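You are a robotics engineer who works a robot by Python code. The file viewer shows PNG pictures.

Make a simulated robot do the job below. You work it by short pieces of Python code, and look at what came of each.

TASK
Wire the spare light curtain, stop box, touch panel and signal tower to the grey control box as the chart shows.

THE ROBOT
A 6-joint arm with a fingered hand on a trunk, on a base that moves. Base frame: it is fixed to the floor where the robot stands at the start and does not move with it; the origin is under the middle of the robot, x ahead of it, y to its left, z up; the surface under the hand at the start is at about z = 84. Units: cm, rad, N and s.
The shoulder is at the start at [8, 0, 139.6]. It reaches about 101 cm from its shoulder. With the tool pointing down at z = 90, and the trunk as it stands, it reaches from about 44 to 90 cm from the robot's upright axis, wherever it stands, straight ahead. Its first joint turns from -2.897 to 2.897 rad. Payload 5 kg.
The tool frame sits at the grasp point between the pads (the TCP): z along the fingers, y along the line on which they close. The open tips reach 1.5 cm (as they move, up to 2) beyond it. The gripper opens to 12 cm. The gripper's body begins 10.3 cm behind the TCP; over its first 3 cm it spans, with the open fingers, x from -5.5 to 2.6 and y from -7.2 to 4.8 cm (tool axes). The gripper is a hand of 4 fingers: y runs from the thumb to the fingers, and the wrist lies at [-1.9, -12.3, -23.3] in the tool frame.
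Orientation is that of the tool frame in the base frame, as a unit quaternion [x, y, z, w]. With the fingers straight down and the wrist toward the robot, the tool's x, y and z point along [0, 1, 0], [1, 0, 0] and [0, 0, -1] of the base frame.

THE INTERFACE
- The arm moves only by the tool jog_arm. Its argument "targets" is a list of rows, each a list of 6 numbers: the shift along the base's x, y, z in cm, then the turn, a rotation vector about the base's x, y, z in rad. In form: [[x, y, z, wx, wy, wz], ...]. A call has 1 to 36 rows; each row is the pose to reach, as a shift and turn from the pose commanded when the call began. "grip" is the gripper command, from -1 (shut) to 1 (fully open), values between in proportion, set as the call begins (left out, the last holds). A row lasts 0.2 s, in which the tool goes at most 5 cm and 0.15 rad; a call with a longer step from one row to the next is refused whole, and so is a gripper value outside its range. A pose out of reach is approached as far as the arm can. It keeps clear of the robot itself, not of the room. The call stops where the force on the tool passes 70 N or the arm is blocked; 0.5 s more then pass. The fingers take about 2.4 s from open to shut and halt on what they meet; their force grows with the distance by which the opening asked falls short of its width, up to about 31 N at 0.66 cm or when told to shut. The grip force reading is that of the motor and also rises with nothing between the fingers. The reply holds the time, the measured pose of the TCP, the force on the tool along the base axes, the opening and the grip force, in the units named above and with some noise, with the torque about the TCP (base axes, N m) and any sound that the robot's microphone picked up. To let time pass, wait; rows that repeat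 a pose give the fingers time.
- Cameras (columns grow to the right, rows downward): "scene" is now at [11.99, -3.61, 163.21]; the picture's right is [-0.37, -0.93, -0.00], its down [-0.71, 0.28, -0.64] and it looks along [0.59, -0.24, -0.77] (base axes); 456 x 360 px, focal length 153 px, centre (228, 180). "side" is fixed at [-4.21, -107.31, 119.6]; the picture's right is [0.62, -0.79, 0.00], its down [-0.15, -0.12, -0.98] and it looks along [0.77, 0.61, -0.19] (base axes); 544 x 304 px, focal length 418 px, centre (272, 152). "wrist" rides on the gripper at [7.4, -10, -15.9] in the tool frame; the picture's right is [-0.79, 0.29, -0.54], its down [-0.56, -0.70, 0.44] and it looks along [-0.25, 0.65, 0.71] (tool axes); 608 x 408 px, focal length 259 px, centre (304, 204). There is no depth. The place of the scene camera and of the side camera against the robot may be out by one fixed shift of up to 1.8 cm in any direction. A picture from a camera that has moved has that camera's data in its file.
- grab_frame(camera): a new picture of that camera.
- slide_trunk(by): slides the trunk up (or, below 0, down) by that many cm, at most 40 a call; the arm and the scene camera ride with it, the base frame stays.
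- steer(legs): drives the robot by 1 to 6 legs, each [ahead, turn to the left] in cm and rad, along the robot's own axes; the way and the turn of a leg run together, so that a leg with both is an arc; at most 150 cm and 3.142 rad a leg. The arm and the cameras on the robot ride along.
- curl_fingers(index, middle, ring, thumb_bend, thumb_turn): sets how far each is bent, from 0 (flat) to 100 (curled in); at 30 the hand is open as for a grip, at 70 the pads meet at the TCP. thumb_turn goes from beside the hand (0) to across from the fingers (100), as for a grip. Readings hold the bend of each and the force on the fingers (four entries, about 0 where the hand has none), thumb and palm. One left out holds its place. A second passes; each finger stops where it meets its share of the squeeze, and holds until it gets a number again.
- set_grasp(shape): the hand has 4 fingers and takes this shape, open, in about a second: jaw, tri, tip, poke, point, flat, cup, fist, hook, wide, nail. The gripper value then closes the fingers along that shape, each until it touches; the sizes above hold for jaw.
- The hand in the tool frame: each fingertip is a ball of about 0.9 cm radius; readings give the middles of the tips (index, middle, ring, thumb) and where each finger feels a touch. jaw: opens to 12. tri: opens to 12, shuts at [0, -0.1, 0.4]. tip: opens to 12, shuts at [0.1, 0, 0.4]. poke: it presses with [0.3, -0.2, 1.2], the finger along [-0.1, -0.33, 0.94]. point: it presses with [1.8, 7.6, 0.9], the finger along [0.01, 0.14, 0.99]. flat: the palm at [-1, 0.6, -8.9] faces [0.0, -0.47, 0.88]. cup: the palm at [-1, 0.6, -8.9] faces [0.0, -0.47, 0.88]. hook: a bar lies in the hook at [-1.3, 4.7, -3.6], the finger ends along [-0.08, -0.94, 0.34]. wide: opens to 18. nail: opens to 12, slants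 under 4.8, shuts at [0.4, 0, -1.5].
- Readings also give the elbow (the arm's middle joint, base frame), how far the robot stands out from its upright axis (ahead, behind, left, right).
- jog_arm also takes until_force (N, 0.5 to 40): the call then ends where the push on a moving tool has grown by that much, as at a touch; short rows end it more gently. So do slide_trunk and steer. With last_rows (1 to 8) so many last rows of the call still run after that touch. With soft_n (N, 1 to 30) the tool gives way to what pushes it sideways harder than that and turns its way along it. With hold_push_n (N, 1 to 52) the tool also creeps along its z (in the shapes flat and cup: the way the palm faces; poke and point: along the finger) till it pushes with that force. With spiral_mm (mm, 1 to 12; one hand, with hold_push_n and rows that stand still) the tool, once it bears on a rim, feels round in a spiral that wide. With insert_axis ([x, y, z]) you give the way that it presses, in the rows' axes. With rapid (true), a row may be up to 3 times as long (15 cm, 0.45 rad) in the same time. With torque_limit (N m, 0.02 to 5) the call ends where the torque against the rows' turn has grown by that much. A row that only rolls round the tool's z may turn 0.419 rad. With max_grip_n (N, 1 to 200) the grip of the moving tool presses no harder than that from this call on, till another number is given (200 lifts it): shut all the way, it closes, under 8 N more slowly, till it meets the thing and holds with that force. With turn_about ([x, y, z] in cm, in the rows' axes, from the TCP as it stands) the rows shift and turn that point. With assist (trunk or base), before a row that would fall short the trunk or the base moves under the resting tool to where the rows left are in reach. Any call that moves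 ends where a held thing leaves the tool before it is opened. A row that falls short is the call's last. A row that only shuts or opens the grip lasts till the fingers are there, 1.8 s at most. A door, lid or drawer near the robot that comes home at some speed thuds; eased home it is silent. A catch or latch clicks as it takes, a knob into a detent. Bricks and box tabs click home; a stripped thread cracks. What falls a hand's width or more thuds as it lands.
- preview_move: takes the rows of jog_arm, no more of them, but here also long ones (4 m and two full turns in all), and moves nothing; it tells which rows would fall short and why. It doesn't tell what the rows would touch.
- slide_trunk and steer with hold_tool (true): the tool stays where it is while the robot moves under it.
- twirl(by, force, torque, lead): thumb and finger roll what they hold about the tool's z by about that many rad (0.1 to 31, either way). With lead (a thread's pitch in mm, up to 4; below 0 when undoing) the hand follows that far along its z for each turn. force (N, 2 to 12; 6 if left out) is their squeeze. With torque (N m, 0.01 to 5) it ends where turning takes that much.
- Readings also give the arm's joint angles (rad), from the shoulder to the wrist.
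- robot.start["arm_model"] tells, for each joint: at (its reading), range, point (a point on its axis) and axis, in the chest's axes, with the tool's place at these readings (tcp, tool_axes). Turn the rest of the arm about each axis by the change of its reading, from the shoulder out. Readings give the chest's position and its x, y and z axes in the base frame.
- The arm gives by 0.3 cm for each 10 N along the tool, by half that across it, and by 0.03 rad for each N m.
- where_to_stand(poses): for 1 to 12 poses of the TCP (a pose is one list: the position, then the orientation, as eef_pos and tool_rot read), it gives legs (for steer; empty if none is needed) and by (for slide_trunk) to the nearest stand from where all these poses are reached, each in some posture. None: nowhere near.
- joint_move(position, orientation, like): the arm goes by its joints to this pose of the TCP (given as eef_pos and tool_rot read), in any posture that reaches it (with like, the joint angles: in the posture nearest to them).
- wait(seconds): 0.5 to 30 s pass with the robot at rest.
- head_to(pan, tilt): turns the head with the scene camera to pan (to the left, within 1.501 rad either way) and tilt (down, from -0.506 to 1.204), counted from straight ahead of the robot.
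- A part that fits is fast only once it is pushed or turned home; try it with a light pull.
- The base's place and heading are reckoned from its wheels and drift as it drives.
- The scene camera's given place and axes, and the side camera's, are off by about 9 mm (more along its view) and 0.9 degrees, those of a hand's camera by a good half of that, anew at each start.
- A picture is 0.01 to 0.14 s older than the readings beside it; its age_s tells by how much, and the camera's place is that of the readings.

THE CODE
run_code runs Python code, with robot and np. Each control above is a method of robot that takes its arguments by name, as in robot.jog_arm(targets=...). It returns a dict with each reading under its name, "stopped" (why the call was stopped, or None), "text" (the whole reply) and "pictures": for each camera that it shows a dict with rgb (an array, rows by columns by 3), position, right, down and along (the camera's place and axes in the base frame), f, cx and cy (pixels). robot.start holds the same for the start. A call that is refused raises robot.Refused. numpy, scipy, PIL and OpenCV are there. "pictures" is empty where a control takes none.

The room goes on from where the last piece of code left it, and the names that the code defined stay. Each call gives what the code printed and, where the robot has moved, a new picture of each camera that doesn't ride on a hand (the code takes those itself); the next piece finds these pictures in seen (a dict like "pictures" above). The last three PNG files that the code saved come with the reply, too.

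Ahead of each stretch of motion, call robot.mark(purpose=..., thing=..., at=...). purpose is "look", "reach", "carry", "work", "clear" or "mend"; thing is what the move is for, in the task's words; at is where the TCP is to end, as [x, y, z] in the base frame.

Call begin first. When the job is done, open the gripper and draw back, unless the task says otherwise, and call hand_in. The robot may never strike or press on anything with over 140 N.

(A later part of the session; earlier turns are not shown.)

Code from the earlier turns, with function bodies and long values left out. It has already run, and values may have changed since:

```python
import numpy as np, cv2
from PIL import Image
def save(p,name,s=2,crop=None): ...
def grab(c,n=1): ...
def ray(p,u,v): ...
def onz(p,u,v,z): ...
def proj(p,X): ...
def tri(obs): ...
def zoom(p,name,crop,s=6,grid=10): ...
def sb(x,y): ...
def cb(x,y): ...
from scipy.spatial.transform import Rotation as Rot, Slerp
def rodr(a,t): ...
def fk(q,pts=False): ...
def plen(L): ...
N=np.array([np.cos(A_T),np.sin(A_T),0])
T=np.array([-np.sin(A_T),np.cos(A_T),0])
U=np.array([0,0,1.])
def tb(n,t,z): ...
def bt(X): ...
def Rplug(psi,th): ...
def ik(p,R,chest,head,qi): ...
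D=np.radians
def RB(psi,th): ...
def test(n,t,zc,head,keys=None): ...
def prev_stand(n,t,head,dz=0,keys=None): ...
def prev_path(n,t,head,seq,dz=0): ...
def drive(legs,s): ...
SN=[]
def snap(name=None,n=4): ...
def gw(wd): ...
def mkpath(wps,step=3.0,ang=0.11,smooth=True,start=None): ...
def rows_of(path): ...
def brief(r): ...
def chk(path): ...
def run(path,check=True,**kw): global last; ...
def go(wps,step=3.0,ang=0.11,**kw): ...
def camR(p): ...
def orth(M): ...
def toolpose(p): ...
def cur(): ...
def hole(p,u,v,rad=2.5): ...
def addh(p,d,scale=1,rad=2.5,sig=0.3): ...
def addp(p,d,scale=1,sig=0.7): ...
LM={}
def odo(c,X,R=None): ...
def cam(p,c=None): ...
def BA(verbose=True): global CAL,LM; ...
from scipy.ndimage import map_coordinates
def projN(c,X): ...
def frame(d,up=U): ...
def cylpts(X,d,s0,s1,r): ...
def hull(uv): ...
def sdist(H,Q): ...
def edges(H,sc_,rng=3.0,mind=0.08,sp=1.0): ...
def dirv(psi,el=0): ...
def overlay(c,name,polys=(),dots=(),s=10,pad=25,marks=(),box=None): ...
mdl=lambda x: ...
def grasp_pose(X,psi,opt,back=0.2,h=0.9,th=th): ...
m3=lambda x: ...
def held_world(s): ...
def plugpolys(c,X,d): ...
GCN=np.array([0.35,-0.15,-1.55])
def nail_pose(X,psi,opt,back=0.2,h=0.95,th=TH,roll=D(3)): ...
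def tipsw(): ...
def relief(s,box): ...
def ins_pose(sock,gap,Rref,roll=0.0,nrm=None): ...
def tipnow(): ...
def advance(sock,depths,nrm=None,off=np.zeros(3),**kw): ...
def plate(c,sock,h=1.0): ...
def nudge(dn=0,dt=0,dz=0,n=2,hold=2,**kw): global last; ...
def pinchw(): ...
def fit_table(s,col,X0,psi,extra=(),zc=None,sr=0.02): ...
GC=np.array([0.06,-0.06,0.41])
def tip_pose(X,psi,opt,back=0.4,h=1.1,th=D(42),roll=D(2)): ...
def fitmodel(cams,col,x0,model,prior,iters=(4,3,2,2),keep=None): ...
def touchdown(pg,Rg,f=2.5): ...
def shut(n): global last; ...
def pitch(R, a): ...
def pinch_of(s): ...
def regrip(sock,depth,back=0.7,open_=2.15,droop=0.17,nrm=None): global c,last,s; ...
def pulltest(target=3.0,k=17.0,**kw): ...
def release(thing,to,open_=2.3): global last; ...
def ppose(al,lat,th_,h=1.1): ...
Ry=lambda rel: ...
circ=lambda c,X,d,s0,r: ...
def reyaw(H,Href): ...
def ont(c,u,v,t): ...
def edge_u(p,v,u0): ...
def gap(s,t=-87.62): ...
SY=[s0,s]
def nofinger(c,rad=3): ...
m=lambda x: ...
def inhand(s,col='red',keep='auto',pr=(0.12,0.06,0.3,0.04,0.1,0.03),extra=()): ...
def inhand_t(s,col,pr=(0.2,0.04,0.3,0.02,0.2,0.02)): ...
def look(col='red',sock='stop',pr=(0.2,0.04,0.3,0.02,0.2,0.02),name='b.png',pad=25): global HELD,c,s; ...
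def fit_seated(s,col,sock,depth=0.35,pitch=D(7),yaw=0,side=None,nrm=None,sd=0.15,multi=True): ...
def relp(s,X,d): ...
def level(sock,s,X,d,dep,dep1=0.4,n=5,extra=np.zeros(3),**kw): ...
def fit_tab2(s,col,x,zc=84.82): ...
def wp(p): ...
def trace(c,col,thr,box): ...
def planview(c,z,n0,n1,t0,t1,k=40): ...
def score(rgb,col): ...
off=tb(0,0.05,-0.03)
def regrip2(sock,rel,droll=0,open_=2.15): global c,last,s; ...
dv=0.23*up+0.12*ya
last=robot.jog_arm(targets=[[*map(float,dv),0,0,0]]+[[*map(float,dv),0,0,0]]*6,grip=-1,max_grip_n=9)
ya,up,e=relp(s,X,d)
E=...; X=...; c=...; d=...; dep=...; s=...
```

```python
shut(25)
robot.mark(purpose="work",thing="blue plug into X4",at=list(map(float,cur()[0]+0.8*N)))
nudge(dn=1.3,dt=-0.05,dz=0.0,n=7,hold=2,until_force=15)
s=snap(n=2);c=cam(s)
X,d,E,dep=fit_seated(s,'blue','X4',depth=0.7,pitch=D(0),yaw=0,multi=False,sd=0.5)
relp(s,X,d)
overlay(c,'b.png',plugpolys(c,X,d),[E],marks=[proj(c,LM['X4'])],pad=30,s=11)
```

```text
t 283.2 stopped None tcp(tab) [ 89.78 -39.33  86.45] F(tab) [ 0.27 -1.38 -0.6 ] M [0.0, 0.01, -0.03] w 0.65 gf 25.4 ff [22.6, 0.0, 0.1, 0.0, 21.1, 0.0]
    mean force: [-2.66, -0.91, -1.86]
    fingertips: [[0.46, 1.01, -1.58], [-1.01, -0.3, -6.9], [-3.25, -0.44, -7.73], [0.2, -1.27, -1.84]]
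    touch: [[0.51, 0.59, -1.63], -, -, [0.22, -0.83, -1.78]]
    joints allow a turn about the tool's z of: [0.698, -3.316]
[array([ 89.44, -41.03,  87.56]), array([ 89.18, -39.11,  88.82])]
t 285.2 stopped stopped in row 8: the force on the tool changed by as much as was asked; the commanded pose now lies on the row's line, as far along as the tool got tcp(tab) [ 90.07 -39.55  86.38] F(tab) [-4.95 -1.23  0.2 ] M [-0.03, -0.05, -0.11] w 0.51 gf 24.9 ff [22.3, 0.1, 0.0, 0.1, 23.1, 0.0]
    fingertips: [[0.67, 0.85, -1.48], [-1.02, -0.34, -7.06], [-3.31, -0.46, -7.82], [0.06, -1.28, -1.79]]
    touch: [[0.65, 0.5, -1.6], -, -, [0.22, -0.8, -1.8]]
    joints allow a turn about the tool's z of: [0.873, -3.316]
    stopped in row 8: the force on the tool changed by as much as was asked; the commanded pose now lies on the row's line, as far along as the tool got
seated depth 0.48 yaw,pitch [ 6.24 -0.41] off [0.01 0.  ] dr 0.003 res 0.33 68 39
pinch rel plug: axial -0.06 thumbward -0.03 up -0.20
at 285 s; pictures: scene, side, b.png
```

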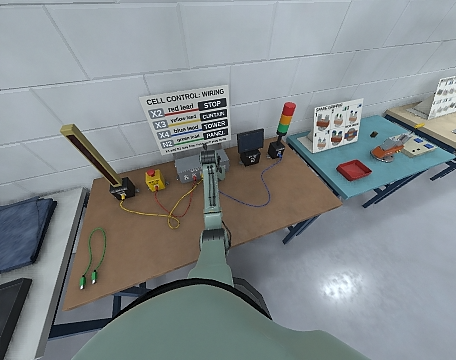

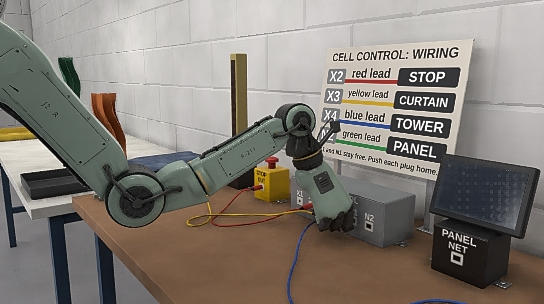

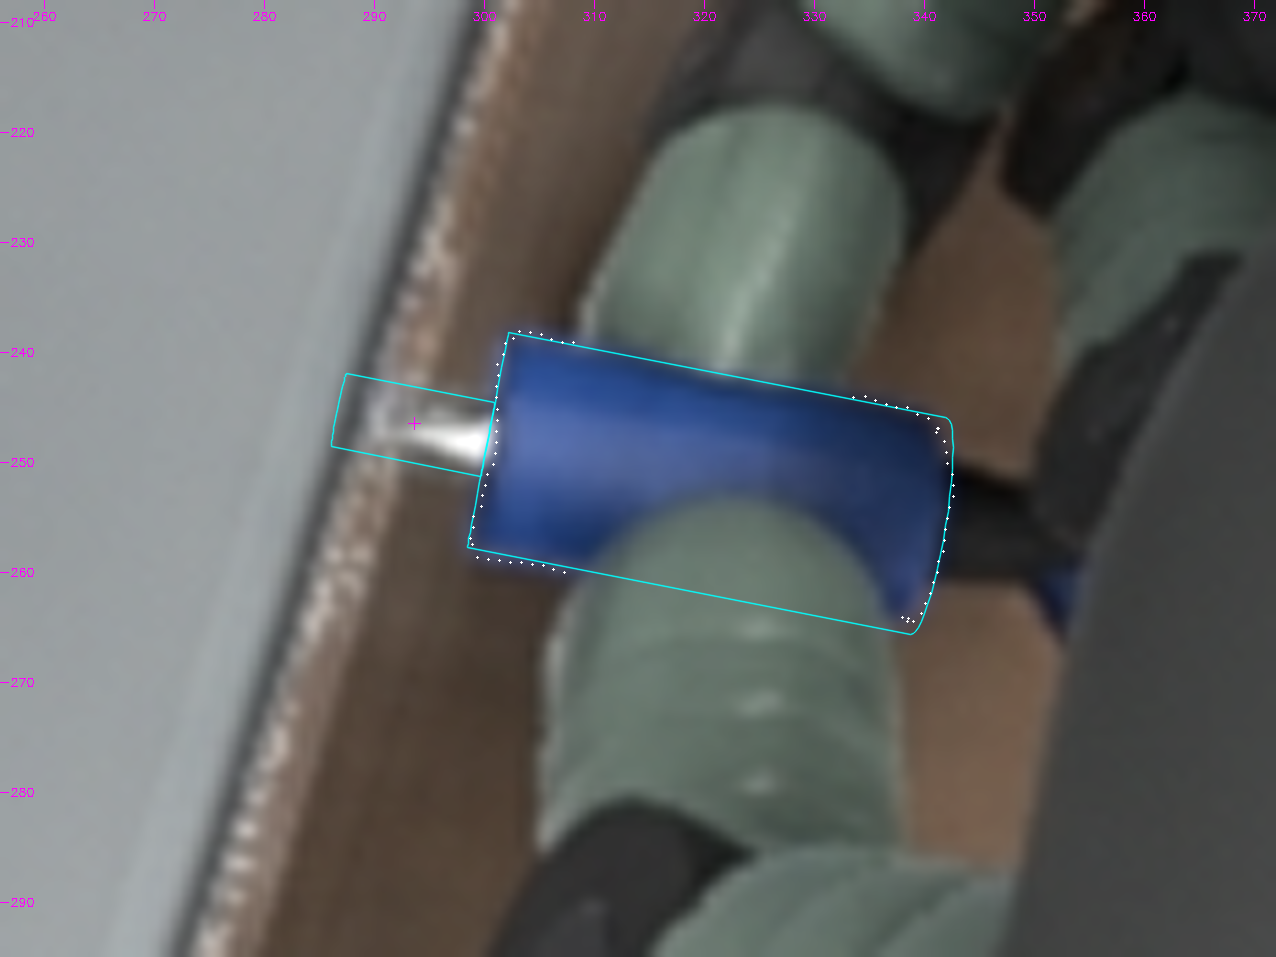

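```python
rows=[tb(0.08,0.15,0.02),tb(0.22,0.27,0.04),tb(0.42,0.32,0.05),tb(0.62,0.34,0.06),tb(0.82,0.35,0.07),tb(0.95,0.35,0.08),tb(0.95,0.35,0.08),tb(0.95,0.35,0.08)]
last=robot.jog_arm(targets=[[*map(float,r),0,0,0] for r in rows],until_force=14);brief(last)
s=snap(n=2);c=cam(s)
X,d,E,dep=fit_seated(s,'blue','X4',depth=0.7,pitch=D(0),yaw=0,multi=False,sd=0.5)
relp(s,X,d)
overlay(c,'b.png',plugpolys(c,X,d),[E],marks=[proj(c,LM['X4'])],pad=30,s=11)
```

```text
t 287.1 stopped stopped in row 7: the force on the tool changed by as much as was asked; the commanded pose now lies on the row's line, as far along as the tool got tcp(tab) [ 90.19 -39.5   86.23] F(tab) [-7.92 -2.14  0.9 ] M [-0.01, -0.12, -0.14] w 0.51 gf 24.9 ff [23.8, 0.0, 0.0, 0.0, 23.7, 0.1]
    fingertips: [[0.67, 1.01, -1.41], [-1.02, -0.34, -7.06], [-3.31, -0.46, -7.82], [-0.01, -1.32, -1.8]]
    touch: [[0.61, 0.63, -1.57], -, -, [0.12, -0.77, -1.82]]
    joints allow a turn about the tool's z of: [1.571, -3.316]
    stopped in row 7: the force on the tool changed by as much as was asked; the commanded pose now lies on the row's line, as far along as the tool got
seated depth 0.50 yaw,pitch [ 5.19 -0.62] off [0.01 0.  ] dr 0.003 res 0.30 64 43
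pinch rel plug: axial -0.03 thumbward -0.04 up -0.21
at 287 s; pictures: scene, side, b.png
```

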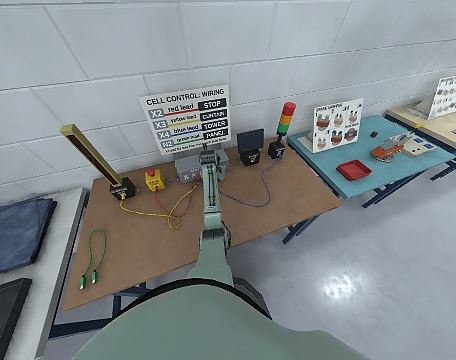

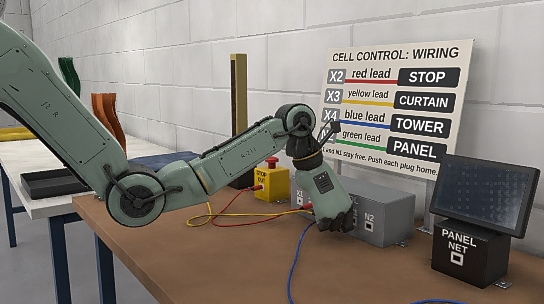

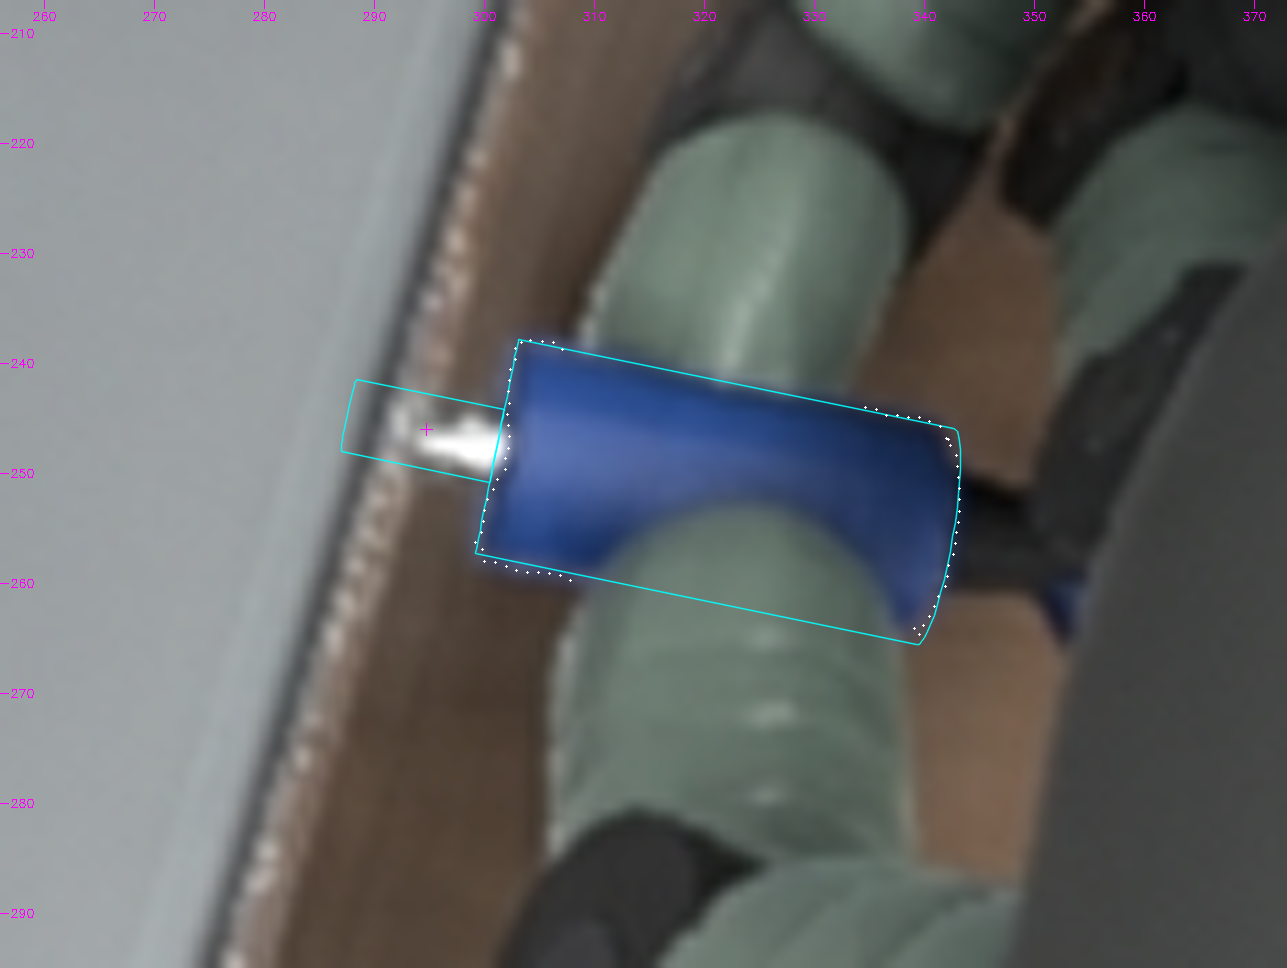

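```python
p,R=cur();pc=pinch_of(s)
ax=up/np.linalg.norm(up) if False else np.cross(N,-R[:,1]);ax/=np.linalg.norm(ax);print(bt(ax))
def rowsabout(pt,seq,ax):
    return [[*map(float,v),*map(float,ax*a)] for v,a in seq]
seq=[(tb(0,0.08,0.03),D(-3)),(tb(0.03,0.16,0.06),D(-6)),(tb(0.03,0.16,0.06),D(-6)),(tb(0.03,0.16,0.06),D(-6))]
last=robot.jog_arm(targets=rowsabout(pc,seq,ax),turn_about=[float(a) for a in pc-p]);brief(last)
s=snap(n=2);c=cam(s)
X,d,E,dep=fit_seated(s,'blue','X4',depth=0.55,pitch=D(0),yaw=0,multi=False,sd=0.5)
relp(s,X,d)
overlay(c,'b.png',plugpolys(c,X,d),[E],marks=[proj(c,LM['X4'])],pad=45,s=9)
```

```text
[-0.   -0.51  0.86]
t 288.0 stopped None tcp(tab) [ 90.07 -39.43  86.21] F(tab) [-7.66 -2.69  0.1 ] M [-0.02, -0.11, -0.09] w 0.52 gf 25.2 ff [23.4, 0.0, 0.1, 0.0, 22.9, 0.0]
    mean force: [-7.95, -0.32, 0.24]
    fingertips: [[0.67, 1.01, -1.41], [-1.02, -0.34, -7.06], [-3.31, -0.46, -7.82], [0.07, -1.29, -1.86]]
    touch: [[0.55, 0.55, -1.64], -, -, [0.08, -0.67, -1.77]]
    joints allow a turn about the tool's z of: [0.698, -3.491]
seated depth 0.53 yaw,pitch [ 3.16 -3.79] off [-0.01 -0.  ] dr 0.001 res 0.41 67 32
pinch rel plug: axial -0.01 thumbward -0.18 up -0.33
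at 288 s; pictures: scene, side, b.png
```

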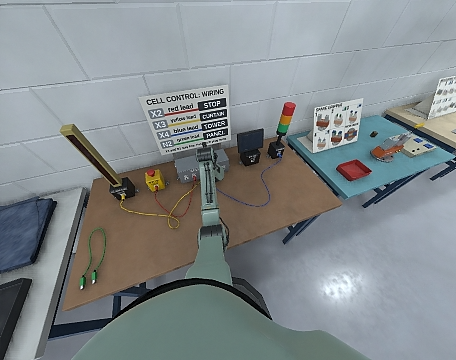

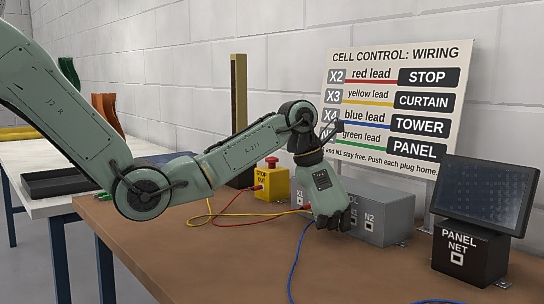

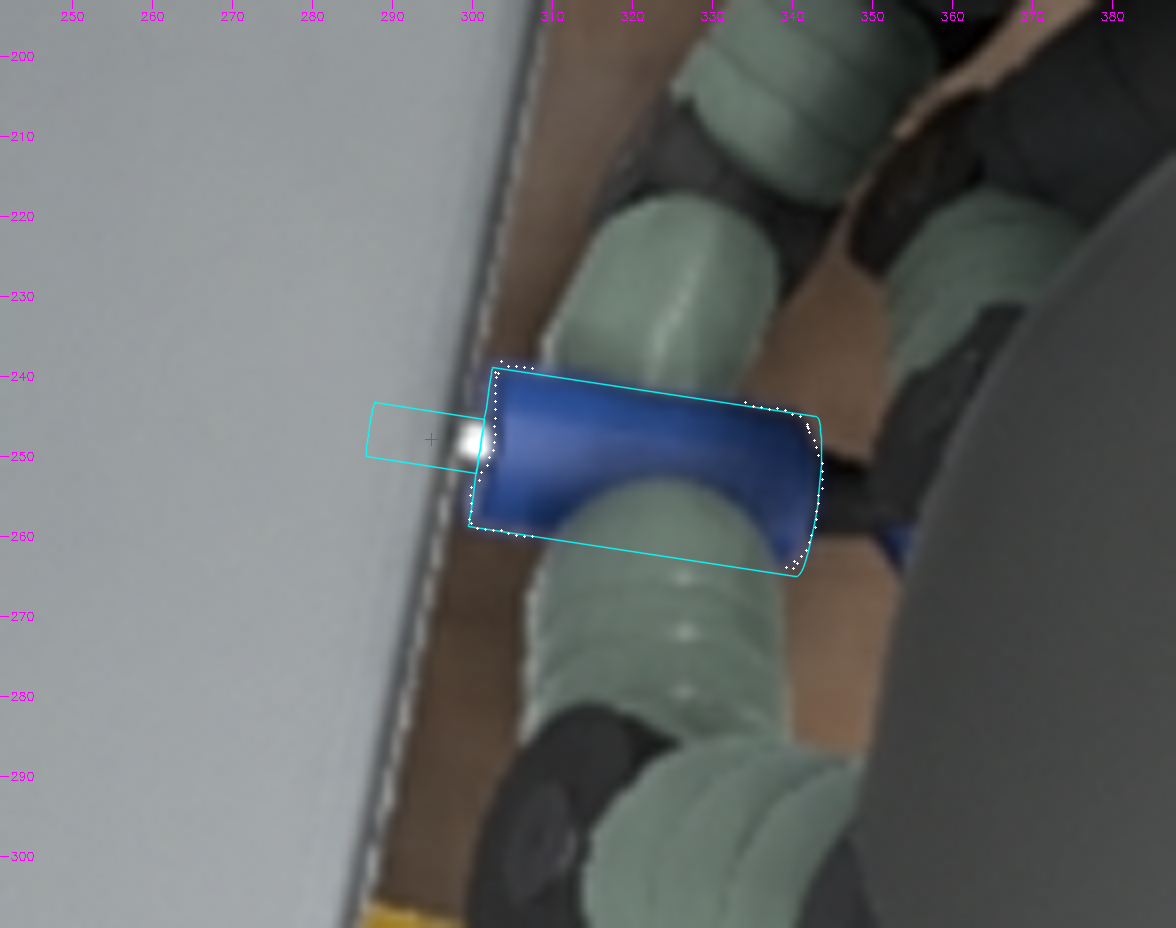

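```python
rows=[tb(0.1,0.12,0.03),tb(0.25,0.2,0.06),tb(0.42,0.26,0.08),tb(0.6,0.3,0.1),tb(0.75,0.32,0.11),tb(0.85,0.33,0.12),tb(0.85,0.33,0.12),tb(0.85,0.33,0.12)]
last=robot.jog_arm(targets=[[*map(float,r),0,0,0] for r in rows],until_force=14);brief(last)
s=snap(n=2);c=cam(s)
X,d,E,dep=fit_seated(s,'blue','X4',depth=0.75,pitch=D(0),yaw=0,multi=False,sd=0.5)
relp(s,X,d)
overlay(c,'b.png',plugpolys(c,X,d),[E],marks=[proj(c,LM['X4'])],pad=45,s=9)
```

```text
t 289.8 stopped None tcp(tab) [ 90.64 -39.26  86.32] F(tab) [-13.15  -6.14   0.7 ] M [0.04, -0.18, -0.19] w 0.55 gf 25.1 ff [26.8, 0.1, 0.0, 0.1, 22.3, 0.0]
    mean force: [-14.23, -2.85, 0.41]
    fingertips: [[0.67, 1.01, -1.41], [-1.02, -0.34, -7.06], [-3.31, -0.46, -7.82], [0.01, -1.18, -1.91]]
    touch: [[0.56, 0.67, -1.6], -, -, [0.05, -0.68, -1.78]]
    joints allow a turn about the tool's z of: [1.571, -3.491]
    heard: snap
seated depth 1.06 yaw,pitch [-1.19 10.29] off [ 0.02 -0.  ] dr 0.004 res 0.16 32 27
pinch rel plug: axial 0.01 thumbward 0.07 up -0.06
at 290 s; pictures: scene, side, b.png
```

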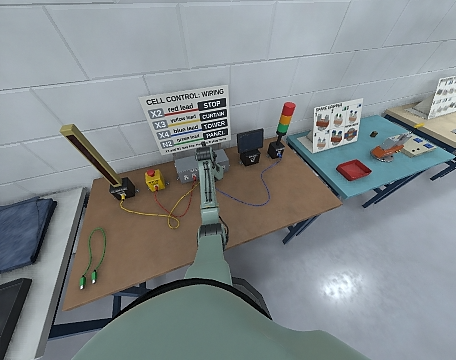

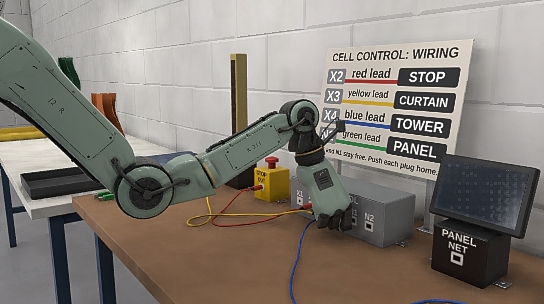

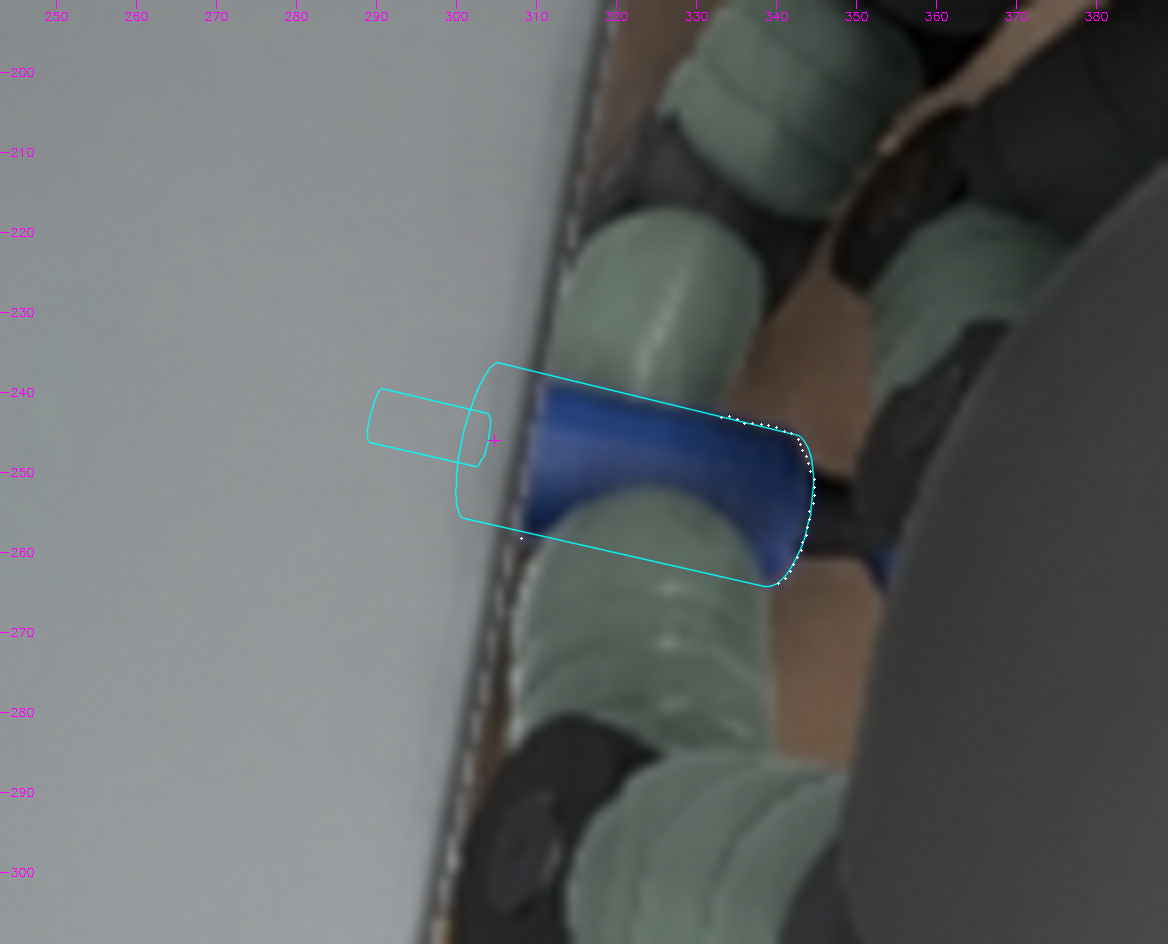

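```python
robot.mark(purpose="work",thing="blue plug in X4 (light pull check)",at=list(map(float,cur()[0]-0.3*N)))
nudge(dn=-0.95,dt=-0.32,dz=-0.05,n=5,hold=3)
s=snap(n=2);c=cam(s)
X,d,E,dep=fit_seated(s,'blue','X4',depth=0.95,pitch=D(0),yaw=0,multi=False,sd=0.5)
ims=[]
for q in SY:
    u=proj(cam(q),tb(56.5,20,84.8)).astype(int)
    ims.append(cv2.resize(q['rgb'][u[1]-25:u[1]+25,u[0]-45:u[0]+45],None,fx=7,fy=7,interpolation=cv2.INTER_CUBIC))
sd=grab('side',6)
ims.append(cv2.resize(sd['rgb'][185:210,85:130],None,fx=14,fy=14,interpolation=cv2.INTER_CUBIC))
Image.fromarray(np.vstack([np.hstack(ims[:2]),np.hstack(ims[2:4])])).save('a.png')
im1=cv2.resize(sd['rgb'][205:240,355:385],None,fx=18,fy=18,interpolation=cv2.INTER_CUBIC);im2=cv2.resize(sd['rgb'][238:273,442:472],None,fx=18,fy=18,interpolation=cv2.INTER_CUBIC)
Image.fromarray(np.hstack([im1,im2])).save('b.png')
for q in SN:
    cq=cam(q);o=[]
    for nm,P in (('N2',LM['N2']),('panel',LM['panel']),('grn',tb(56.5,20,84.8))):
        v=P-cq['position'];u=proj(cq,P)
        if v@cq['along']>0 and 5<u[0]<603 and 5<u[1]<403 and not (u[0]>345 and u[1]>140) and (nm=='grn' or v@N/np.linalg.norm(v)>0.4): o.append((nm,u.round().tolist(),round(float(np.linalg.norm(v))),round(float(v@N/np.linalg.norm(v)),2)))
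    if o: print(q['id'],o)
```

```text
t 291.5 stopped None tcp(tab) [ 90.49 -39.27  86.33] F(tab) [ 4.03 -0.36  1.3 ] M [0.0, 0.05, -0.01] w 0.48 gf 25.1 ff [22.7, 0.0, 0.0, 0.1, 22.8, 0.0]
    mean force: [2.22, -2.19, 1.02]
    fingertips: [[0.67, 1.01, -1.41], [-1.02, -0.34, -7.06], [-3.31, -0.46, -7.82], [0.1, -1.26, -1.79]]
    touch: [[0.61, 0.53, -1.61], -, -, [0.11, -0.79, -1.79]]
    joints allow a turn about the tool's z of: [0.698, -3.491]
    meanF(tab) [ 2.71 -1.54  1.02]
seated depth 0.93 yaw,pitch [ 0.85 10.26] off [0.05 0.  ] dr 0.007 res 0.15 34 27
0 [('N2', [186.0, 201.0], 46, 0.48), ('panel', [284.0, 265.0], 47, 0.46)]
1 [('N2', [313.0, 212.0], 43, 0.59)]
45 [('N2', [528.0, 120.0], 54, 0.48)]
46 [('N2', [517.0, 104.0], 52, 0.52)]
47 [('N2', [517.0, 104.0], 52, 0.52)]
48 [('N2', [498.0, 127.0], 53, 0.51)]
49 [('panel', [105.0, 357.0], 34, 0.43)]
50 [('panel', [20.0, 303.0], 24, 0.62)]
64 [('grn', [147.0, 131.0], 47, 0.23)]
65 [('grn', [136.0, 99.0], 44, 0.24)]
66 [('grn', [134.0, 72.0], 43, 0.26)]
67 [('grn', [161.0, 66.0], 44, 0.26)]
68 [('grn', [161.0, 66.0], 44, 0.26)]
78 [('grn', [123.0, 123.0], 44, 0.16)]
79 [('grn', [110.0, 80.0], 41, 0.17)]
80 [('grn', [110.0, 80.0], 41, 0.17)]
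at 292 s; pictures: scene, side, a.png, b.png
```

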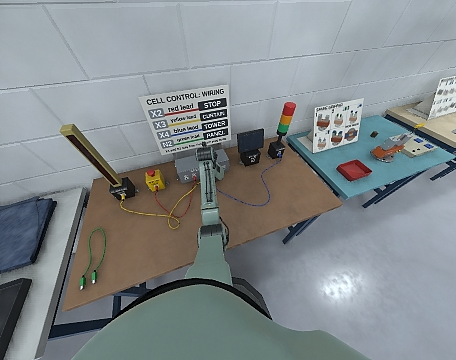

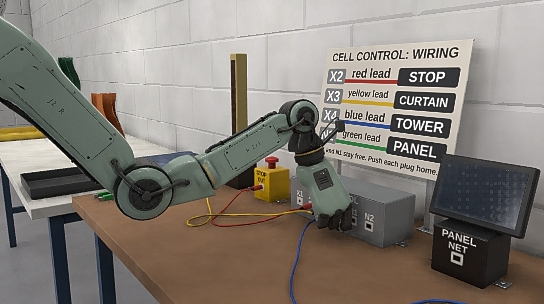

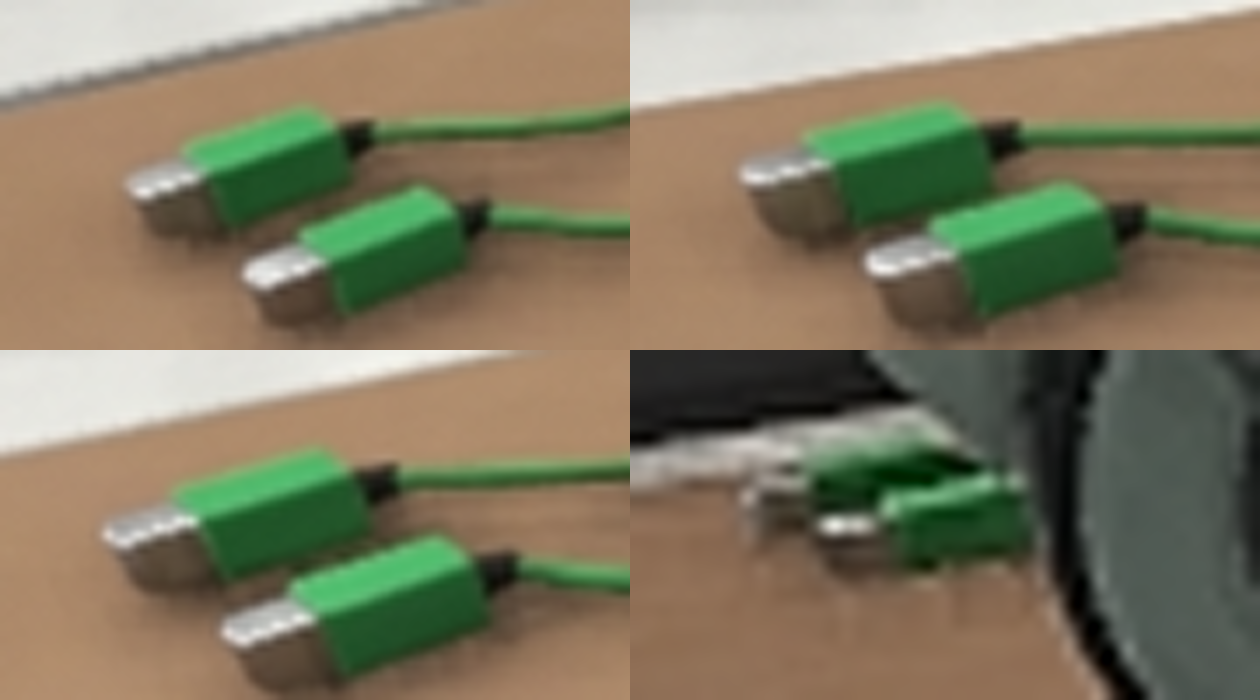

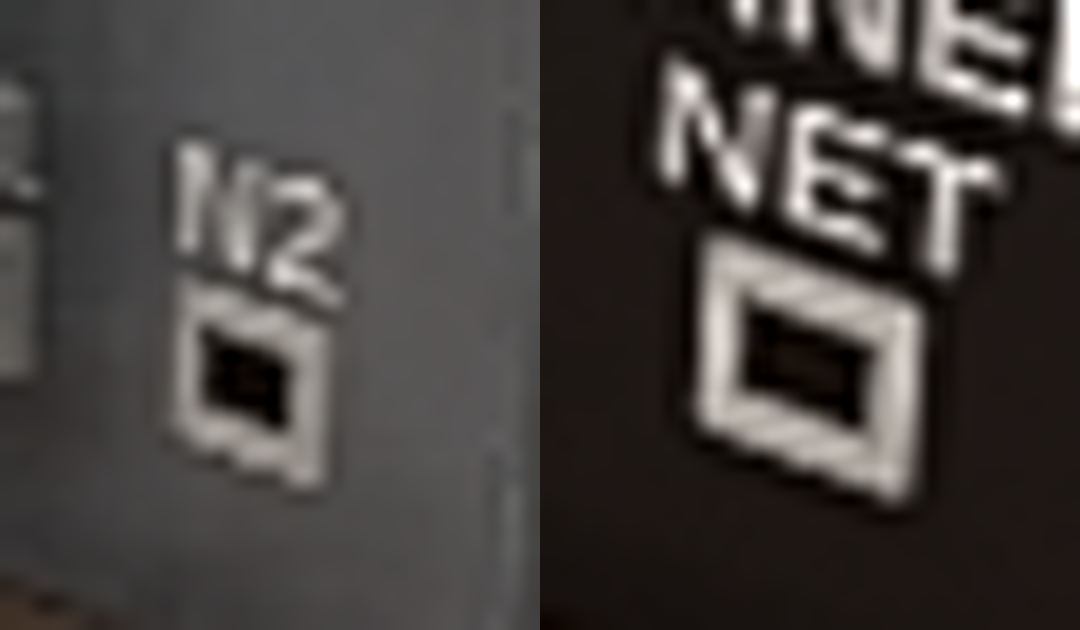

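```python
def faceview(c,P,w=2.0,k=100):
    tt=np.linspace(w,-w,int(2*w*k));TT,ZZ=np.meshgrid(tt,tt)
    Q=P+TT[...,None]*T+ZZ[...,None]*U
    uv=projN(c,Q.reshape(-1,3)).reshape(*TT.shape,2).astype(np.float32)
    im=cv2.remap(c['rgb'],uv[...,0]-.5,uv[...,1]-.5,cv2.INTER_CUBIC).copy()
    for a in np.arange(-1.5,1.6,0.5):
        j=int((w+a)*k);cv2.line(im,(j,0),(j,10),(255,0,255),1);cv2.line(im,(0,j),(10,j),(255,0,255),1)
    cv2.drawMarker(im,(int(w*k),int(w*k)),(255,0,255),cv2.MARKER_CROSS,10,1)
    return im
r1=[faceview(cam(SN[0]),LM['N2']),faceview(cam(SN[1]),LM['N2']),faceview(cam(sd),LM['N2'])]
r2=[faceview(cam(SN[0]),LM['panel']),faceview(cam(SN[50]),LM['panel']),faceview(cam(sd),LM['panel'])]
Image.fromarray(np.vstack([np.hstack(r1),np.hstack(r2)])).save('a.png')
def boxpts(X,Rb,x0,x1,w,h):
    return np.array([X+Rb@np.array([a,b,c_]) for a in (x0,x1) for b in (-w/2,w/2) for c_ in (-h/2,h/2)])
def Rz(psi): return rodr(U,psi)
cams_=[cam(SN[i]) for i in (64,65,66,78,79)]
GF={}
for nm,X0 in (('A',tb(56.7,18.1,84.9)),('B',tb(56.2,21.9,84.9))):
    for cq in cams_:
        m=lambda x:boxpts(np.r_[x[0],x[1],84.15+x[5]/2],Rz(x[2]),-x[3]/2,x[3]/2,x[4],x[5])
        x0=np.array([X0[0],X0[1],D(171),3.0,1.6,1.5])
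        xg,Es,e=fitmodel([cq],'grn',x0,m,lambda y:(y-x0)/np.array([1,1,0.1,1,0.5,0.5]),iters=(3,2,2,1.5))
        print(nm,bt(np.r_[xg[:2],0])[:2],'psi %.1f'%np.degrees(xg[2]),xg[3:],'%.2f'%e)
    GF[nm]=xg
overlay(cq,'b.png',[hull(projN(cq,m(GF[k]))) for k in 'AB'],Es,pad=20,s=14)
```

```text
A [56.54 17.01] psi 171.8 [2.53 1.11 1.36] 0.12
A [56.66 16.8 ] psi 171.2 [2.56 0.7  2.83] 0.29
A [56.47 16.79] psi 171.5 [2.58 0.61 2.52] 0.25
A [56.69 16.87] psi 171.7 [2.53 1.06 1.38] 0.12
A [56.52 16.78] psi 172.4 [2.64 0.64 2.53] 0.25
B [56.01 20.98] psi 172.8 [2.48 1.09 1.32] 0.14
B [56.17 21.04] psi 172.1 [2.45 1.1  1.3 ] 0.19
B [55.74 20.02] psi 168.7 [2.28 1.31 1.7 ] 0.20
B [56.16 20.95] psi 173.4 [2.55 1.11 1.25] 0.15
B [55.86 19.99] psi 170.8 [2.4  1.33 1.69] 0.14
at 292 s; pictures: a.png, b.png
```

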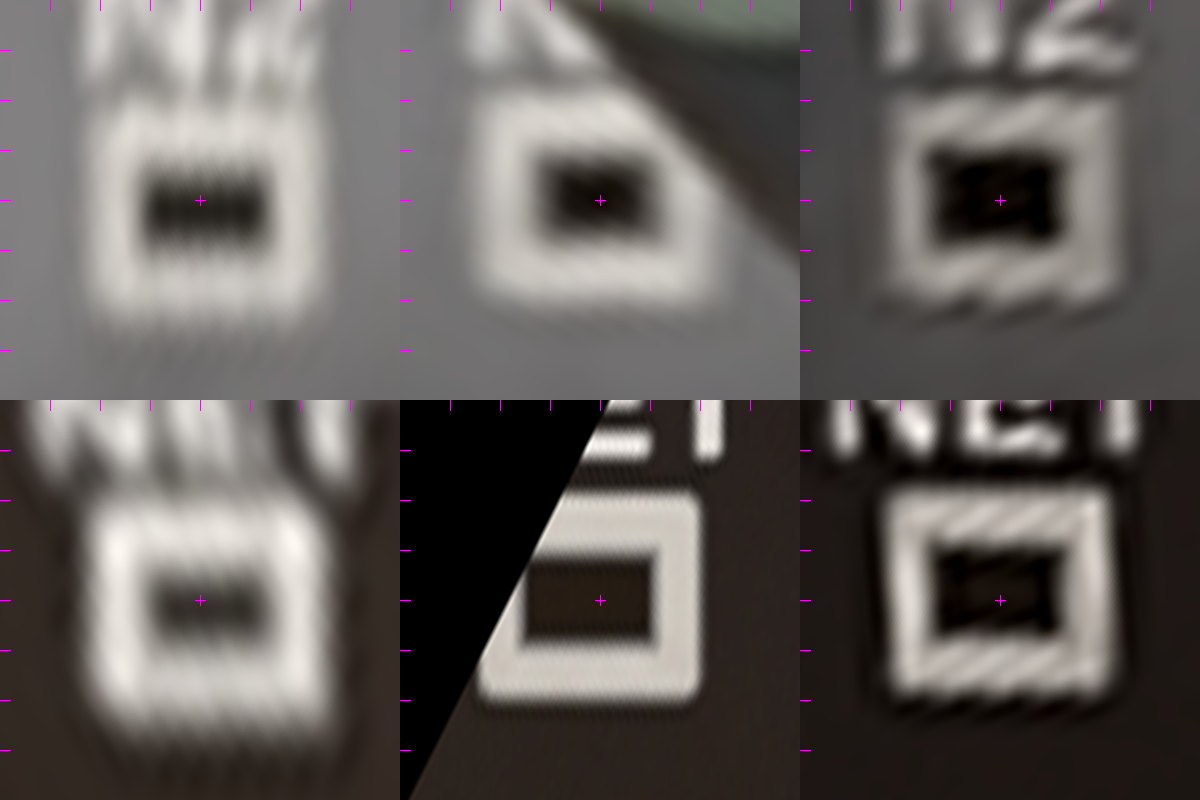

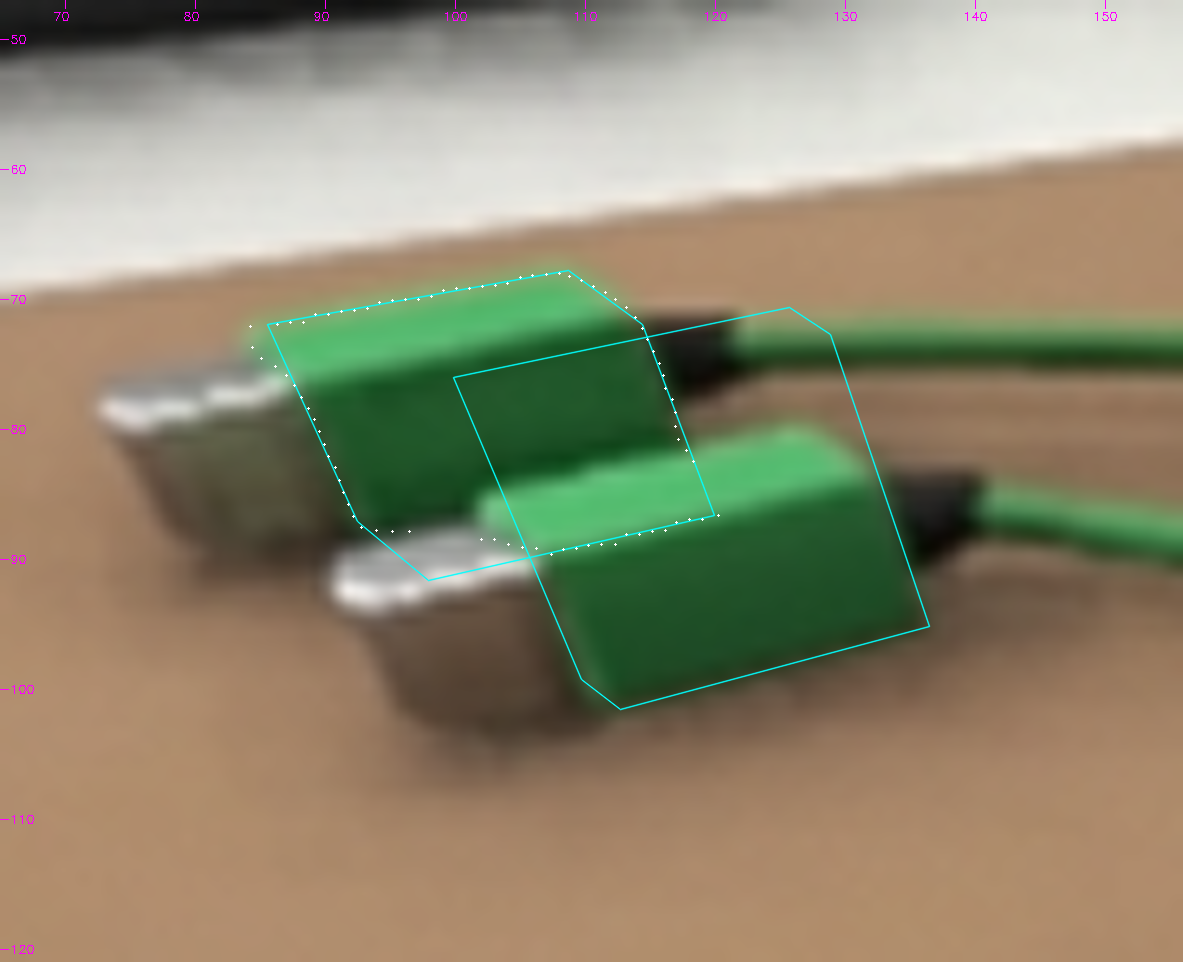

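```python
def profile(cq,X,psi,ax0,ax1):
    d=dirv(psi);_,a,_=frame(d)   # a = plug's left = table right side (toward camera)
    v=X-cq['position'];v=v-(v@d)*d;v/=np.linalg.norm(v);w=np.cross(d,v);w*=np.sign(w[2])
    o=np.linspace(-1.6,1.6,321);P=[]
    for s_ in np.linspace(ax0,ax1,15):
        uv=projN(cq,X+s_*d+o[:,None]*w)
        P.append(np.stack([map_coordinates(cq['rgb'][...,k].astype(float),[uv[:,1]-.5,uv[:,0]-.5],order=3) for k in range(3)],1))
    return o,np.mean(P,0),w,v,a,d
rows=[]
for nm,X0 in (('A',tb(56.6,16.95,84.82)),('B',tb(56.1,21.0,84.82))):
  for i in (64,65,78):
    cq=cam(SN[i]);o,P,w,v,a,d=profile(cq,X0,D(172),-0.8,0.8)
    gr=P[:,1]-P[:,0];G=P[:,1]
    def cross(y,lo,hi):
        k=(o>lo)&(o<hi);dy=np.abs(np.gradient(y,o))*k;j=np.argmax(dy);ww=np.where((np.abs(o-o[j])<0.2),dy,0)**2;return (ww*o).sum()/ww.sum()
    eb=cross(P[:,0],-1.3,-0.4);et=cross(P[:,0],0.55,1.3);em=cross(G,-0.2,0.55)
    C=cq['position'];to2=lambda Q:np.array([(Q-X0)@a,Q[2]])
    c2=to2(C);rayf=lambda e:to2(X0+e*w)-c2
    r=rayf(eb);pb=c2+r*(84.15-c2[1])/r[1]
    r=rayf(em);pm=c2+r*(pb[0]-c2[0])/r[0]
    r=rayf(et);pt=c2+r*(pm[1]-c2[1])/r[1]
    print(nm,i,'edges %.2f %.2f %.2f'%(eb,em,et),'h %.2f w %.2f'%(pm[1]-84.15,abs(pt[0]-pb[0])),'near %.2f'%pb[0],'elev %.0f'%np.degrees(np.arcsin(-v[2])))
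    o2,P2,*_=profile(cq,X0,D(172),1.55,2.2)
    rows.append(np.repeat(np.clip(P,0,255)[None],40,0));rows.append(np.repeat(np.clip(P2,0,255)[None],40,0))
im=cv2.resize(np.vstack(rows).astype(np.uint8),None,fx=3,fy=1.5,interpolation=cv2.INTER_NEAREST);Image.fromarray(im).save('a.png')
sc=grab('scene',8);zoom(sc,'b.png',(70,262,108,296),25,grid=0)
```

```text
A 64 edges -0.89 0.19 0.78 h 1.34 w 0.99 near 0.60 elev 36
A 65 edges -0.89 0.29 0.90 h 1.36 w 1.21 near 0.61 elev 30
A 78 edges -0.96 0.17 0.85 h 1.34 w 1.24 near 0.72 elev 33
B 64 edges -0.94 0.19 0.76 h 1.33 w 1.05 near 0.68 elev 33
B 65 edges -1.04 0.28 0.78 h 1.46 w 1.09 near 0.93 elev 28
B 78 edges -1.24 0.16 0.71 h 1.59 w 1.09 near 1.28 elev 30
at 292 s; pictures: a.png, b.png
```

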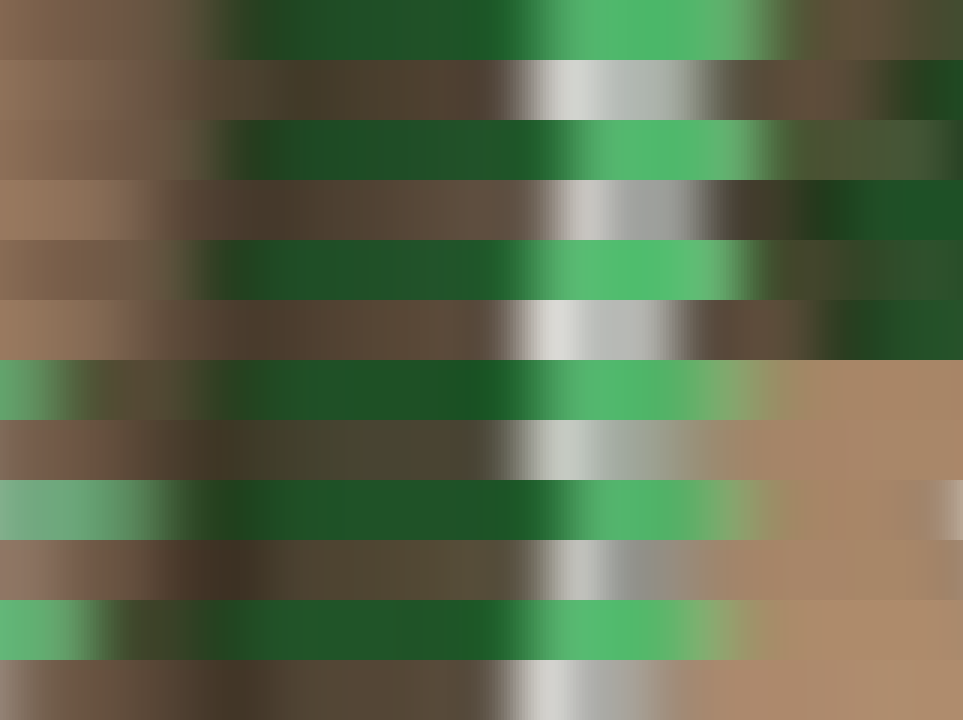

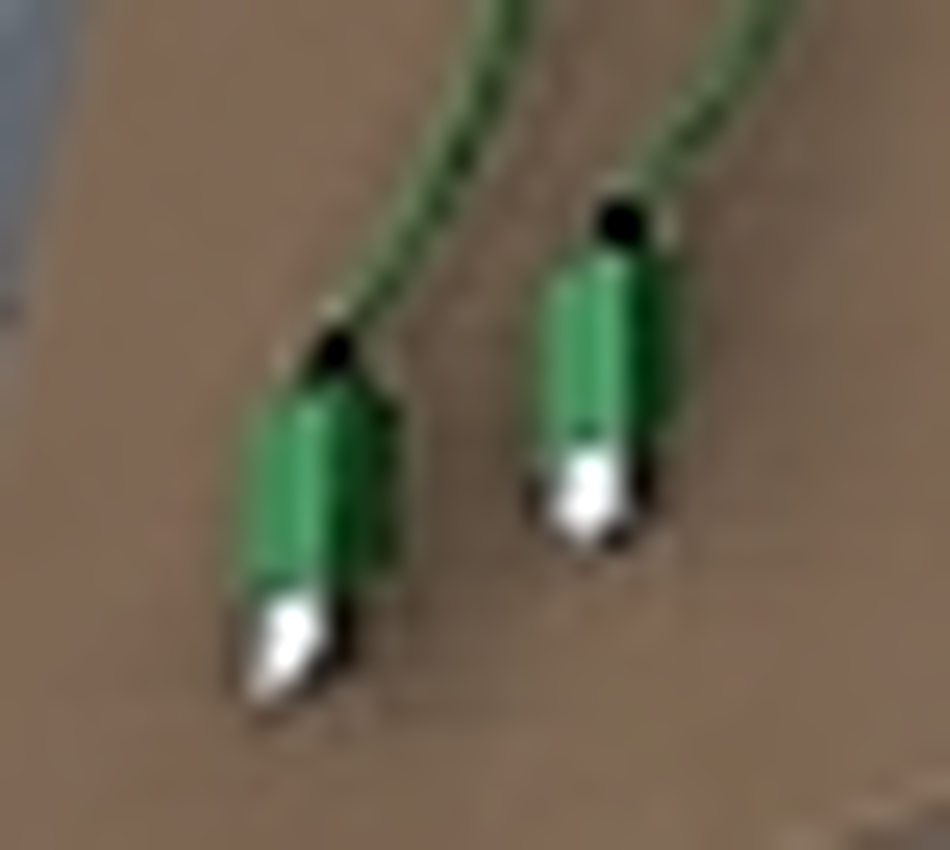

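```python
for q in SN[:40]:
    tp=q['tips'];w=[bt(q['tcp']+q['R']@tp[i]) for i in range(4)]
    if min(w[0][2],w[3][2])<85.6: print(q['id'],'tips',tp[0],tp[3],tp[1],tp[2],'z idx %.2f thumb %.2f'%(w[0][2],w[3][2]),'th %.0f roll %.1f'%(np.degrees(np.arcsin(q['R'][2,0])),np.degrees(np.arcsin(q['R'][2,1]))))
print(GC,GCN)
ids=[q['id'] for q in SN[:40] if q['tips'][0][2]>-0.5]
print(ids)
Image.fromarray(np.hstack([cv2.resize(SN[i]['rgb'][110:370,230:440],None,fx=3,fy=3,interpolation=cv2.INTER_CUBIC) for i in (ids[4],ids[7])])).save('a.png')
```

```text
4 tips [0.16 1.98 0.43] [ 0.01 -2.06  0.39] [-1.13 -0.38 -5.46] [-3.29 -0.73 -6.5 ] z idx 85.15 thumb 85.26 th -40 roll 0.3
5 tips [0.21 1.12 0.54] [-0.03 -1.19  0.27] [-1.14 -0.45 -6.2 ] [-3.36 -0.74 -7.09] z idx 85.13 thumb 85.48 th -40 roll 0.5
9 tips [ 0.43  2.18 -1.41] [ 0.23 -2.23 -1.64] [-1.17 -0.33 -5.53] [-3.36 -0.8  -6.5 ] z idx 85.13 thumb 85.21 th -35 roll 3.0
10 tips [ 0.51  1.35 -1.46] [ 0.34 -1.61 -1.7 ] [-1.17 -0.33 -5.53] [-3.36 -0.8  -6.5 ] z idx 85.10 thumb 85.24 th -35 roll 3.1
13 tips [ 0.39  1.87 -1.44] [ 0.17 -1.94 -1.7 ] [-1.22 -0.37 -5.56] [-3.24 -0.91 -6.55] z idx 85.12 thumb 85.26 th -47 roll 3.0
14 tips [ 0.53  1.2  -1.52] [ 0.3  -1.56 -1.61] [-1.19 -0.39 -6.15] [-3.25 -0.86 -7.06] z idx 85.09 thumb 85.18 th -47 roll 3.0
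29 tips [0.24 1.43 0.42] [-0.02 -1.41  0.22] [-1.07 -0.5  -5.85] [-3.28 -0.81 -6.82] z idx 85.15 thumb 85.38 th -45 roll 1.9
36 tips [ 0.47  1.28 -1.33] [ 0.17 -1.62 -1.62] [-1.03 -0.4  -5.68] [-3.26 -0.86 -6.6 ] z idx 84.93 thumb 85.20 th -47 roll 3.0
[ 0.06 -0.06  0.41] [ 0.35 -0.15 -1.55]
[0, 1, 2, 3, 4, 5, 6, 7, 27, 28, 29, 30, 31, 32, 33, 34]
at 292 s; pictures: a.png
```

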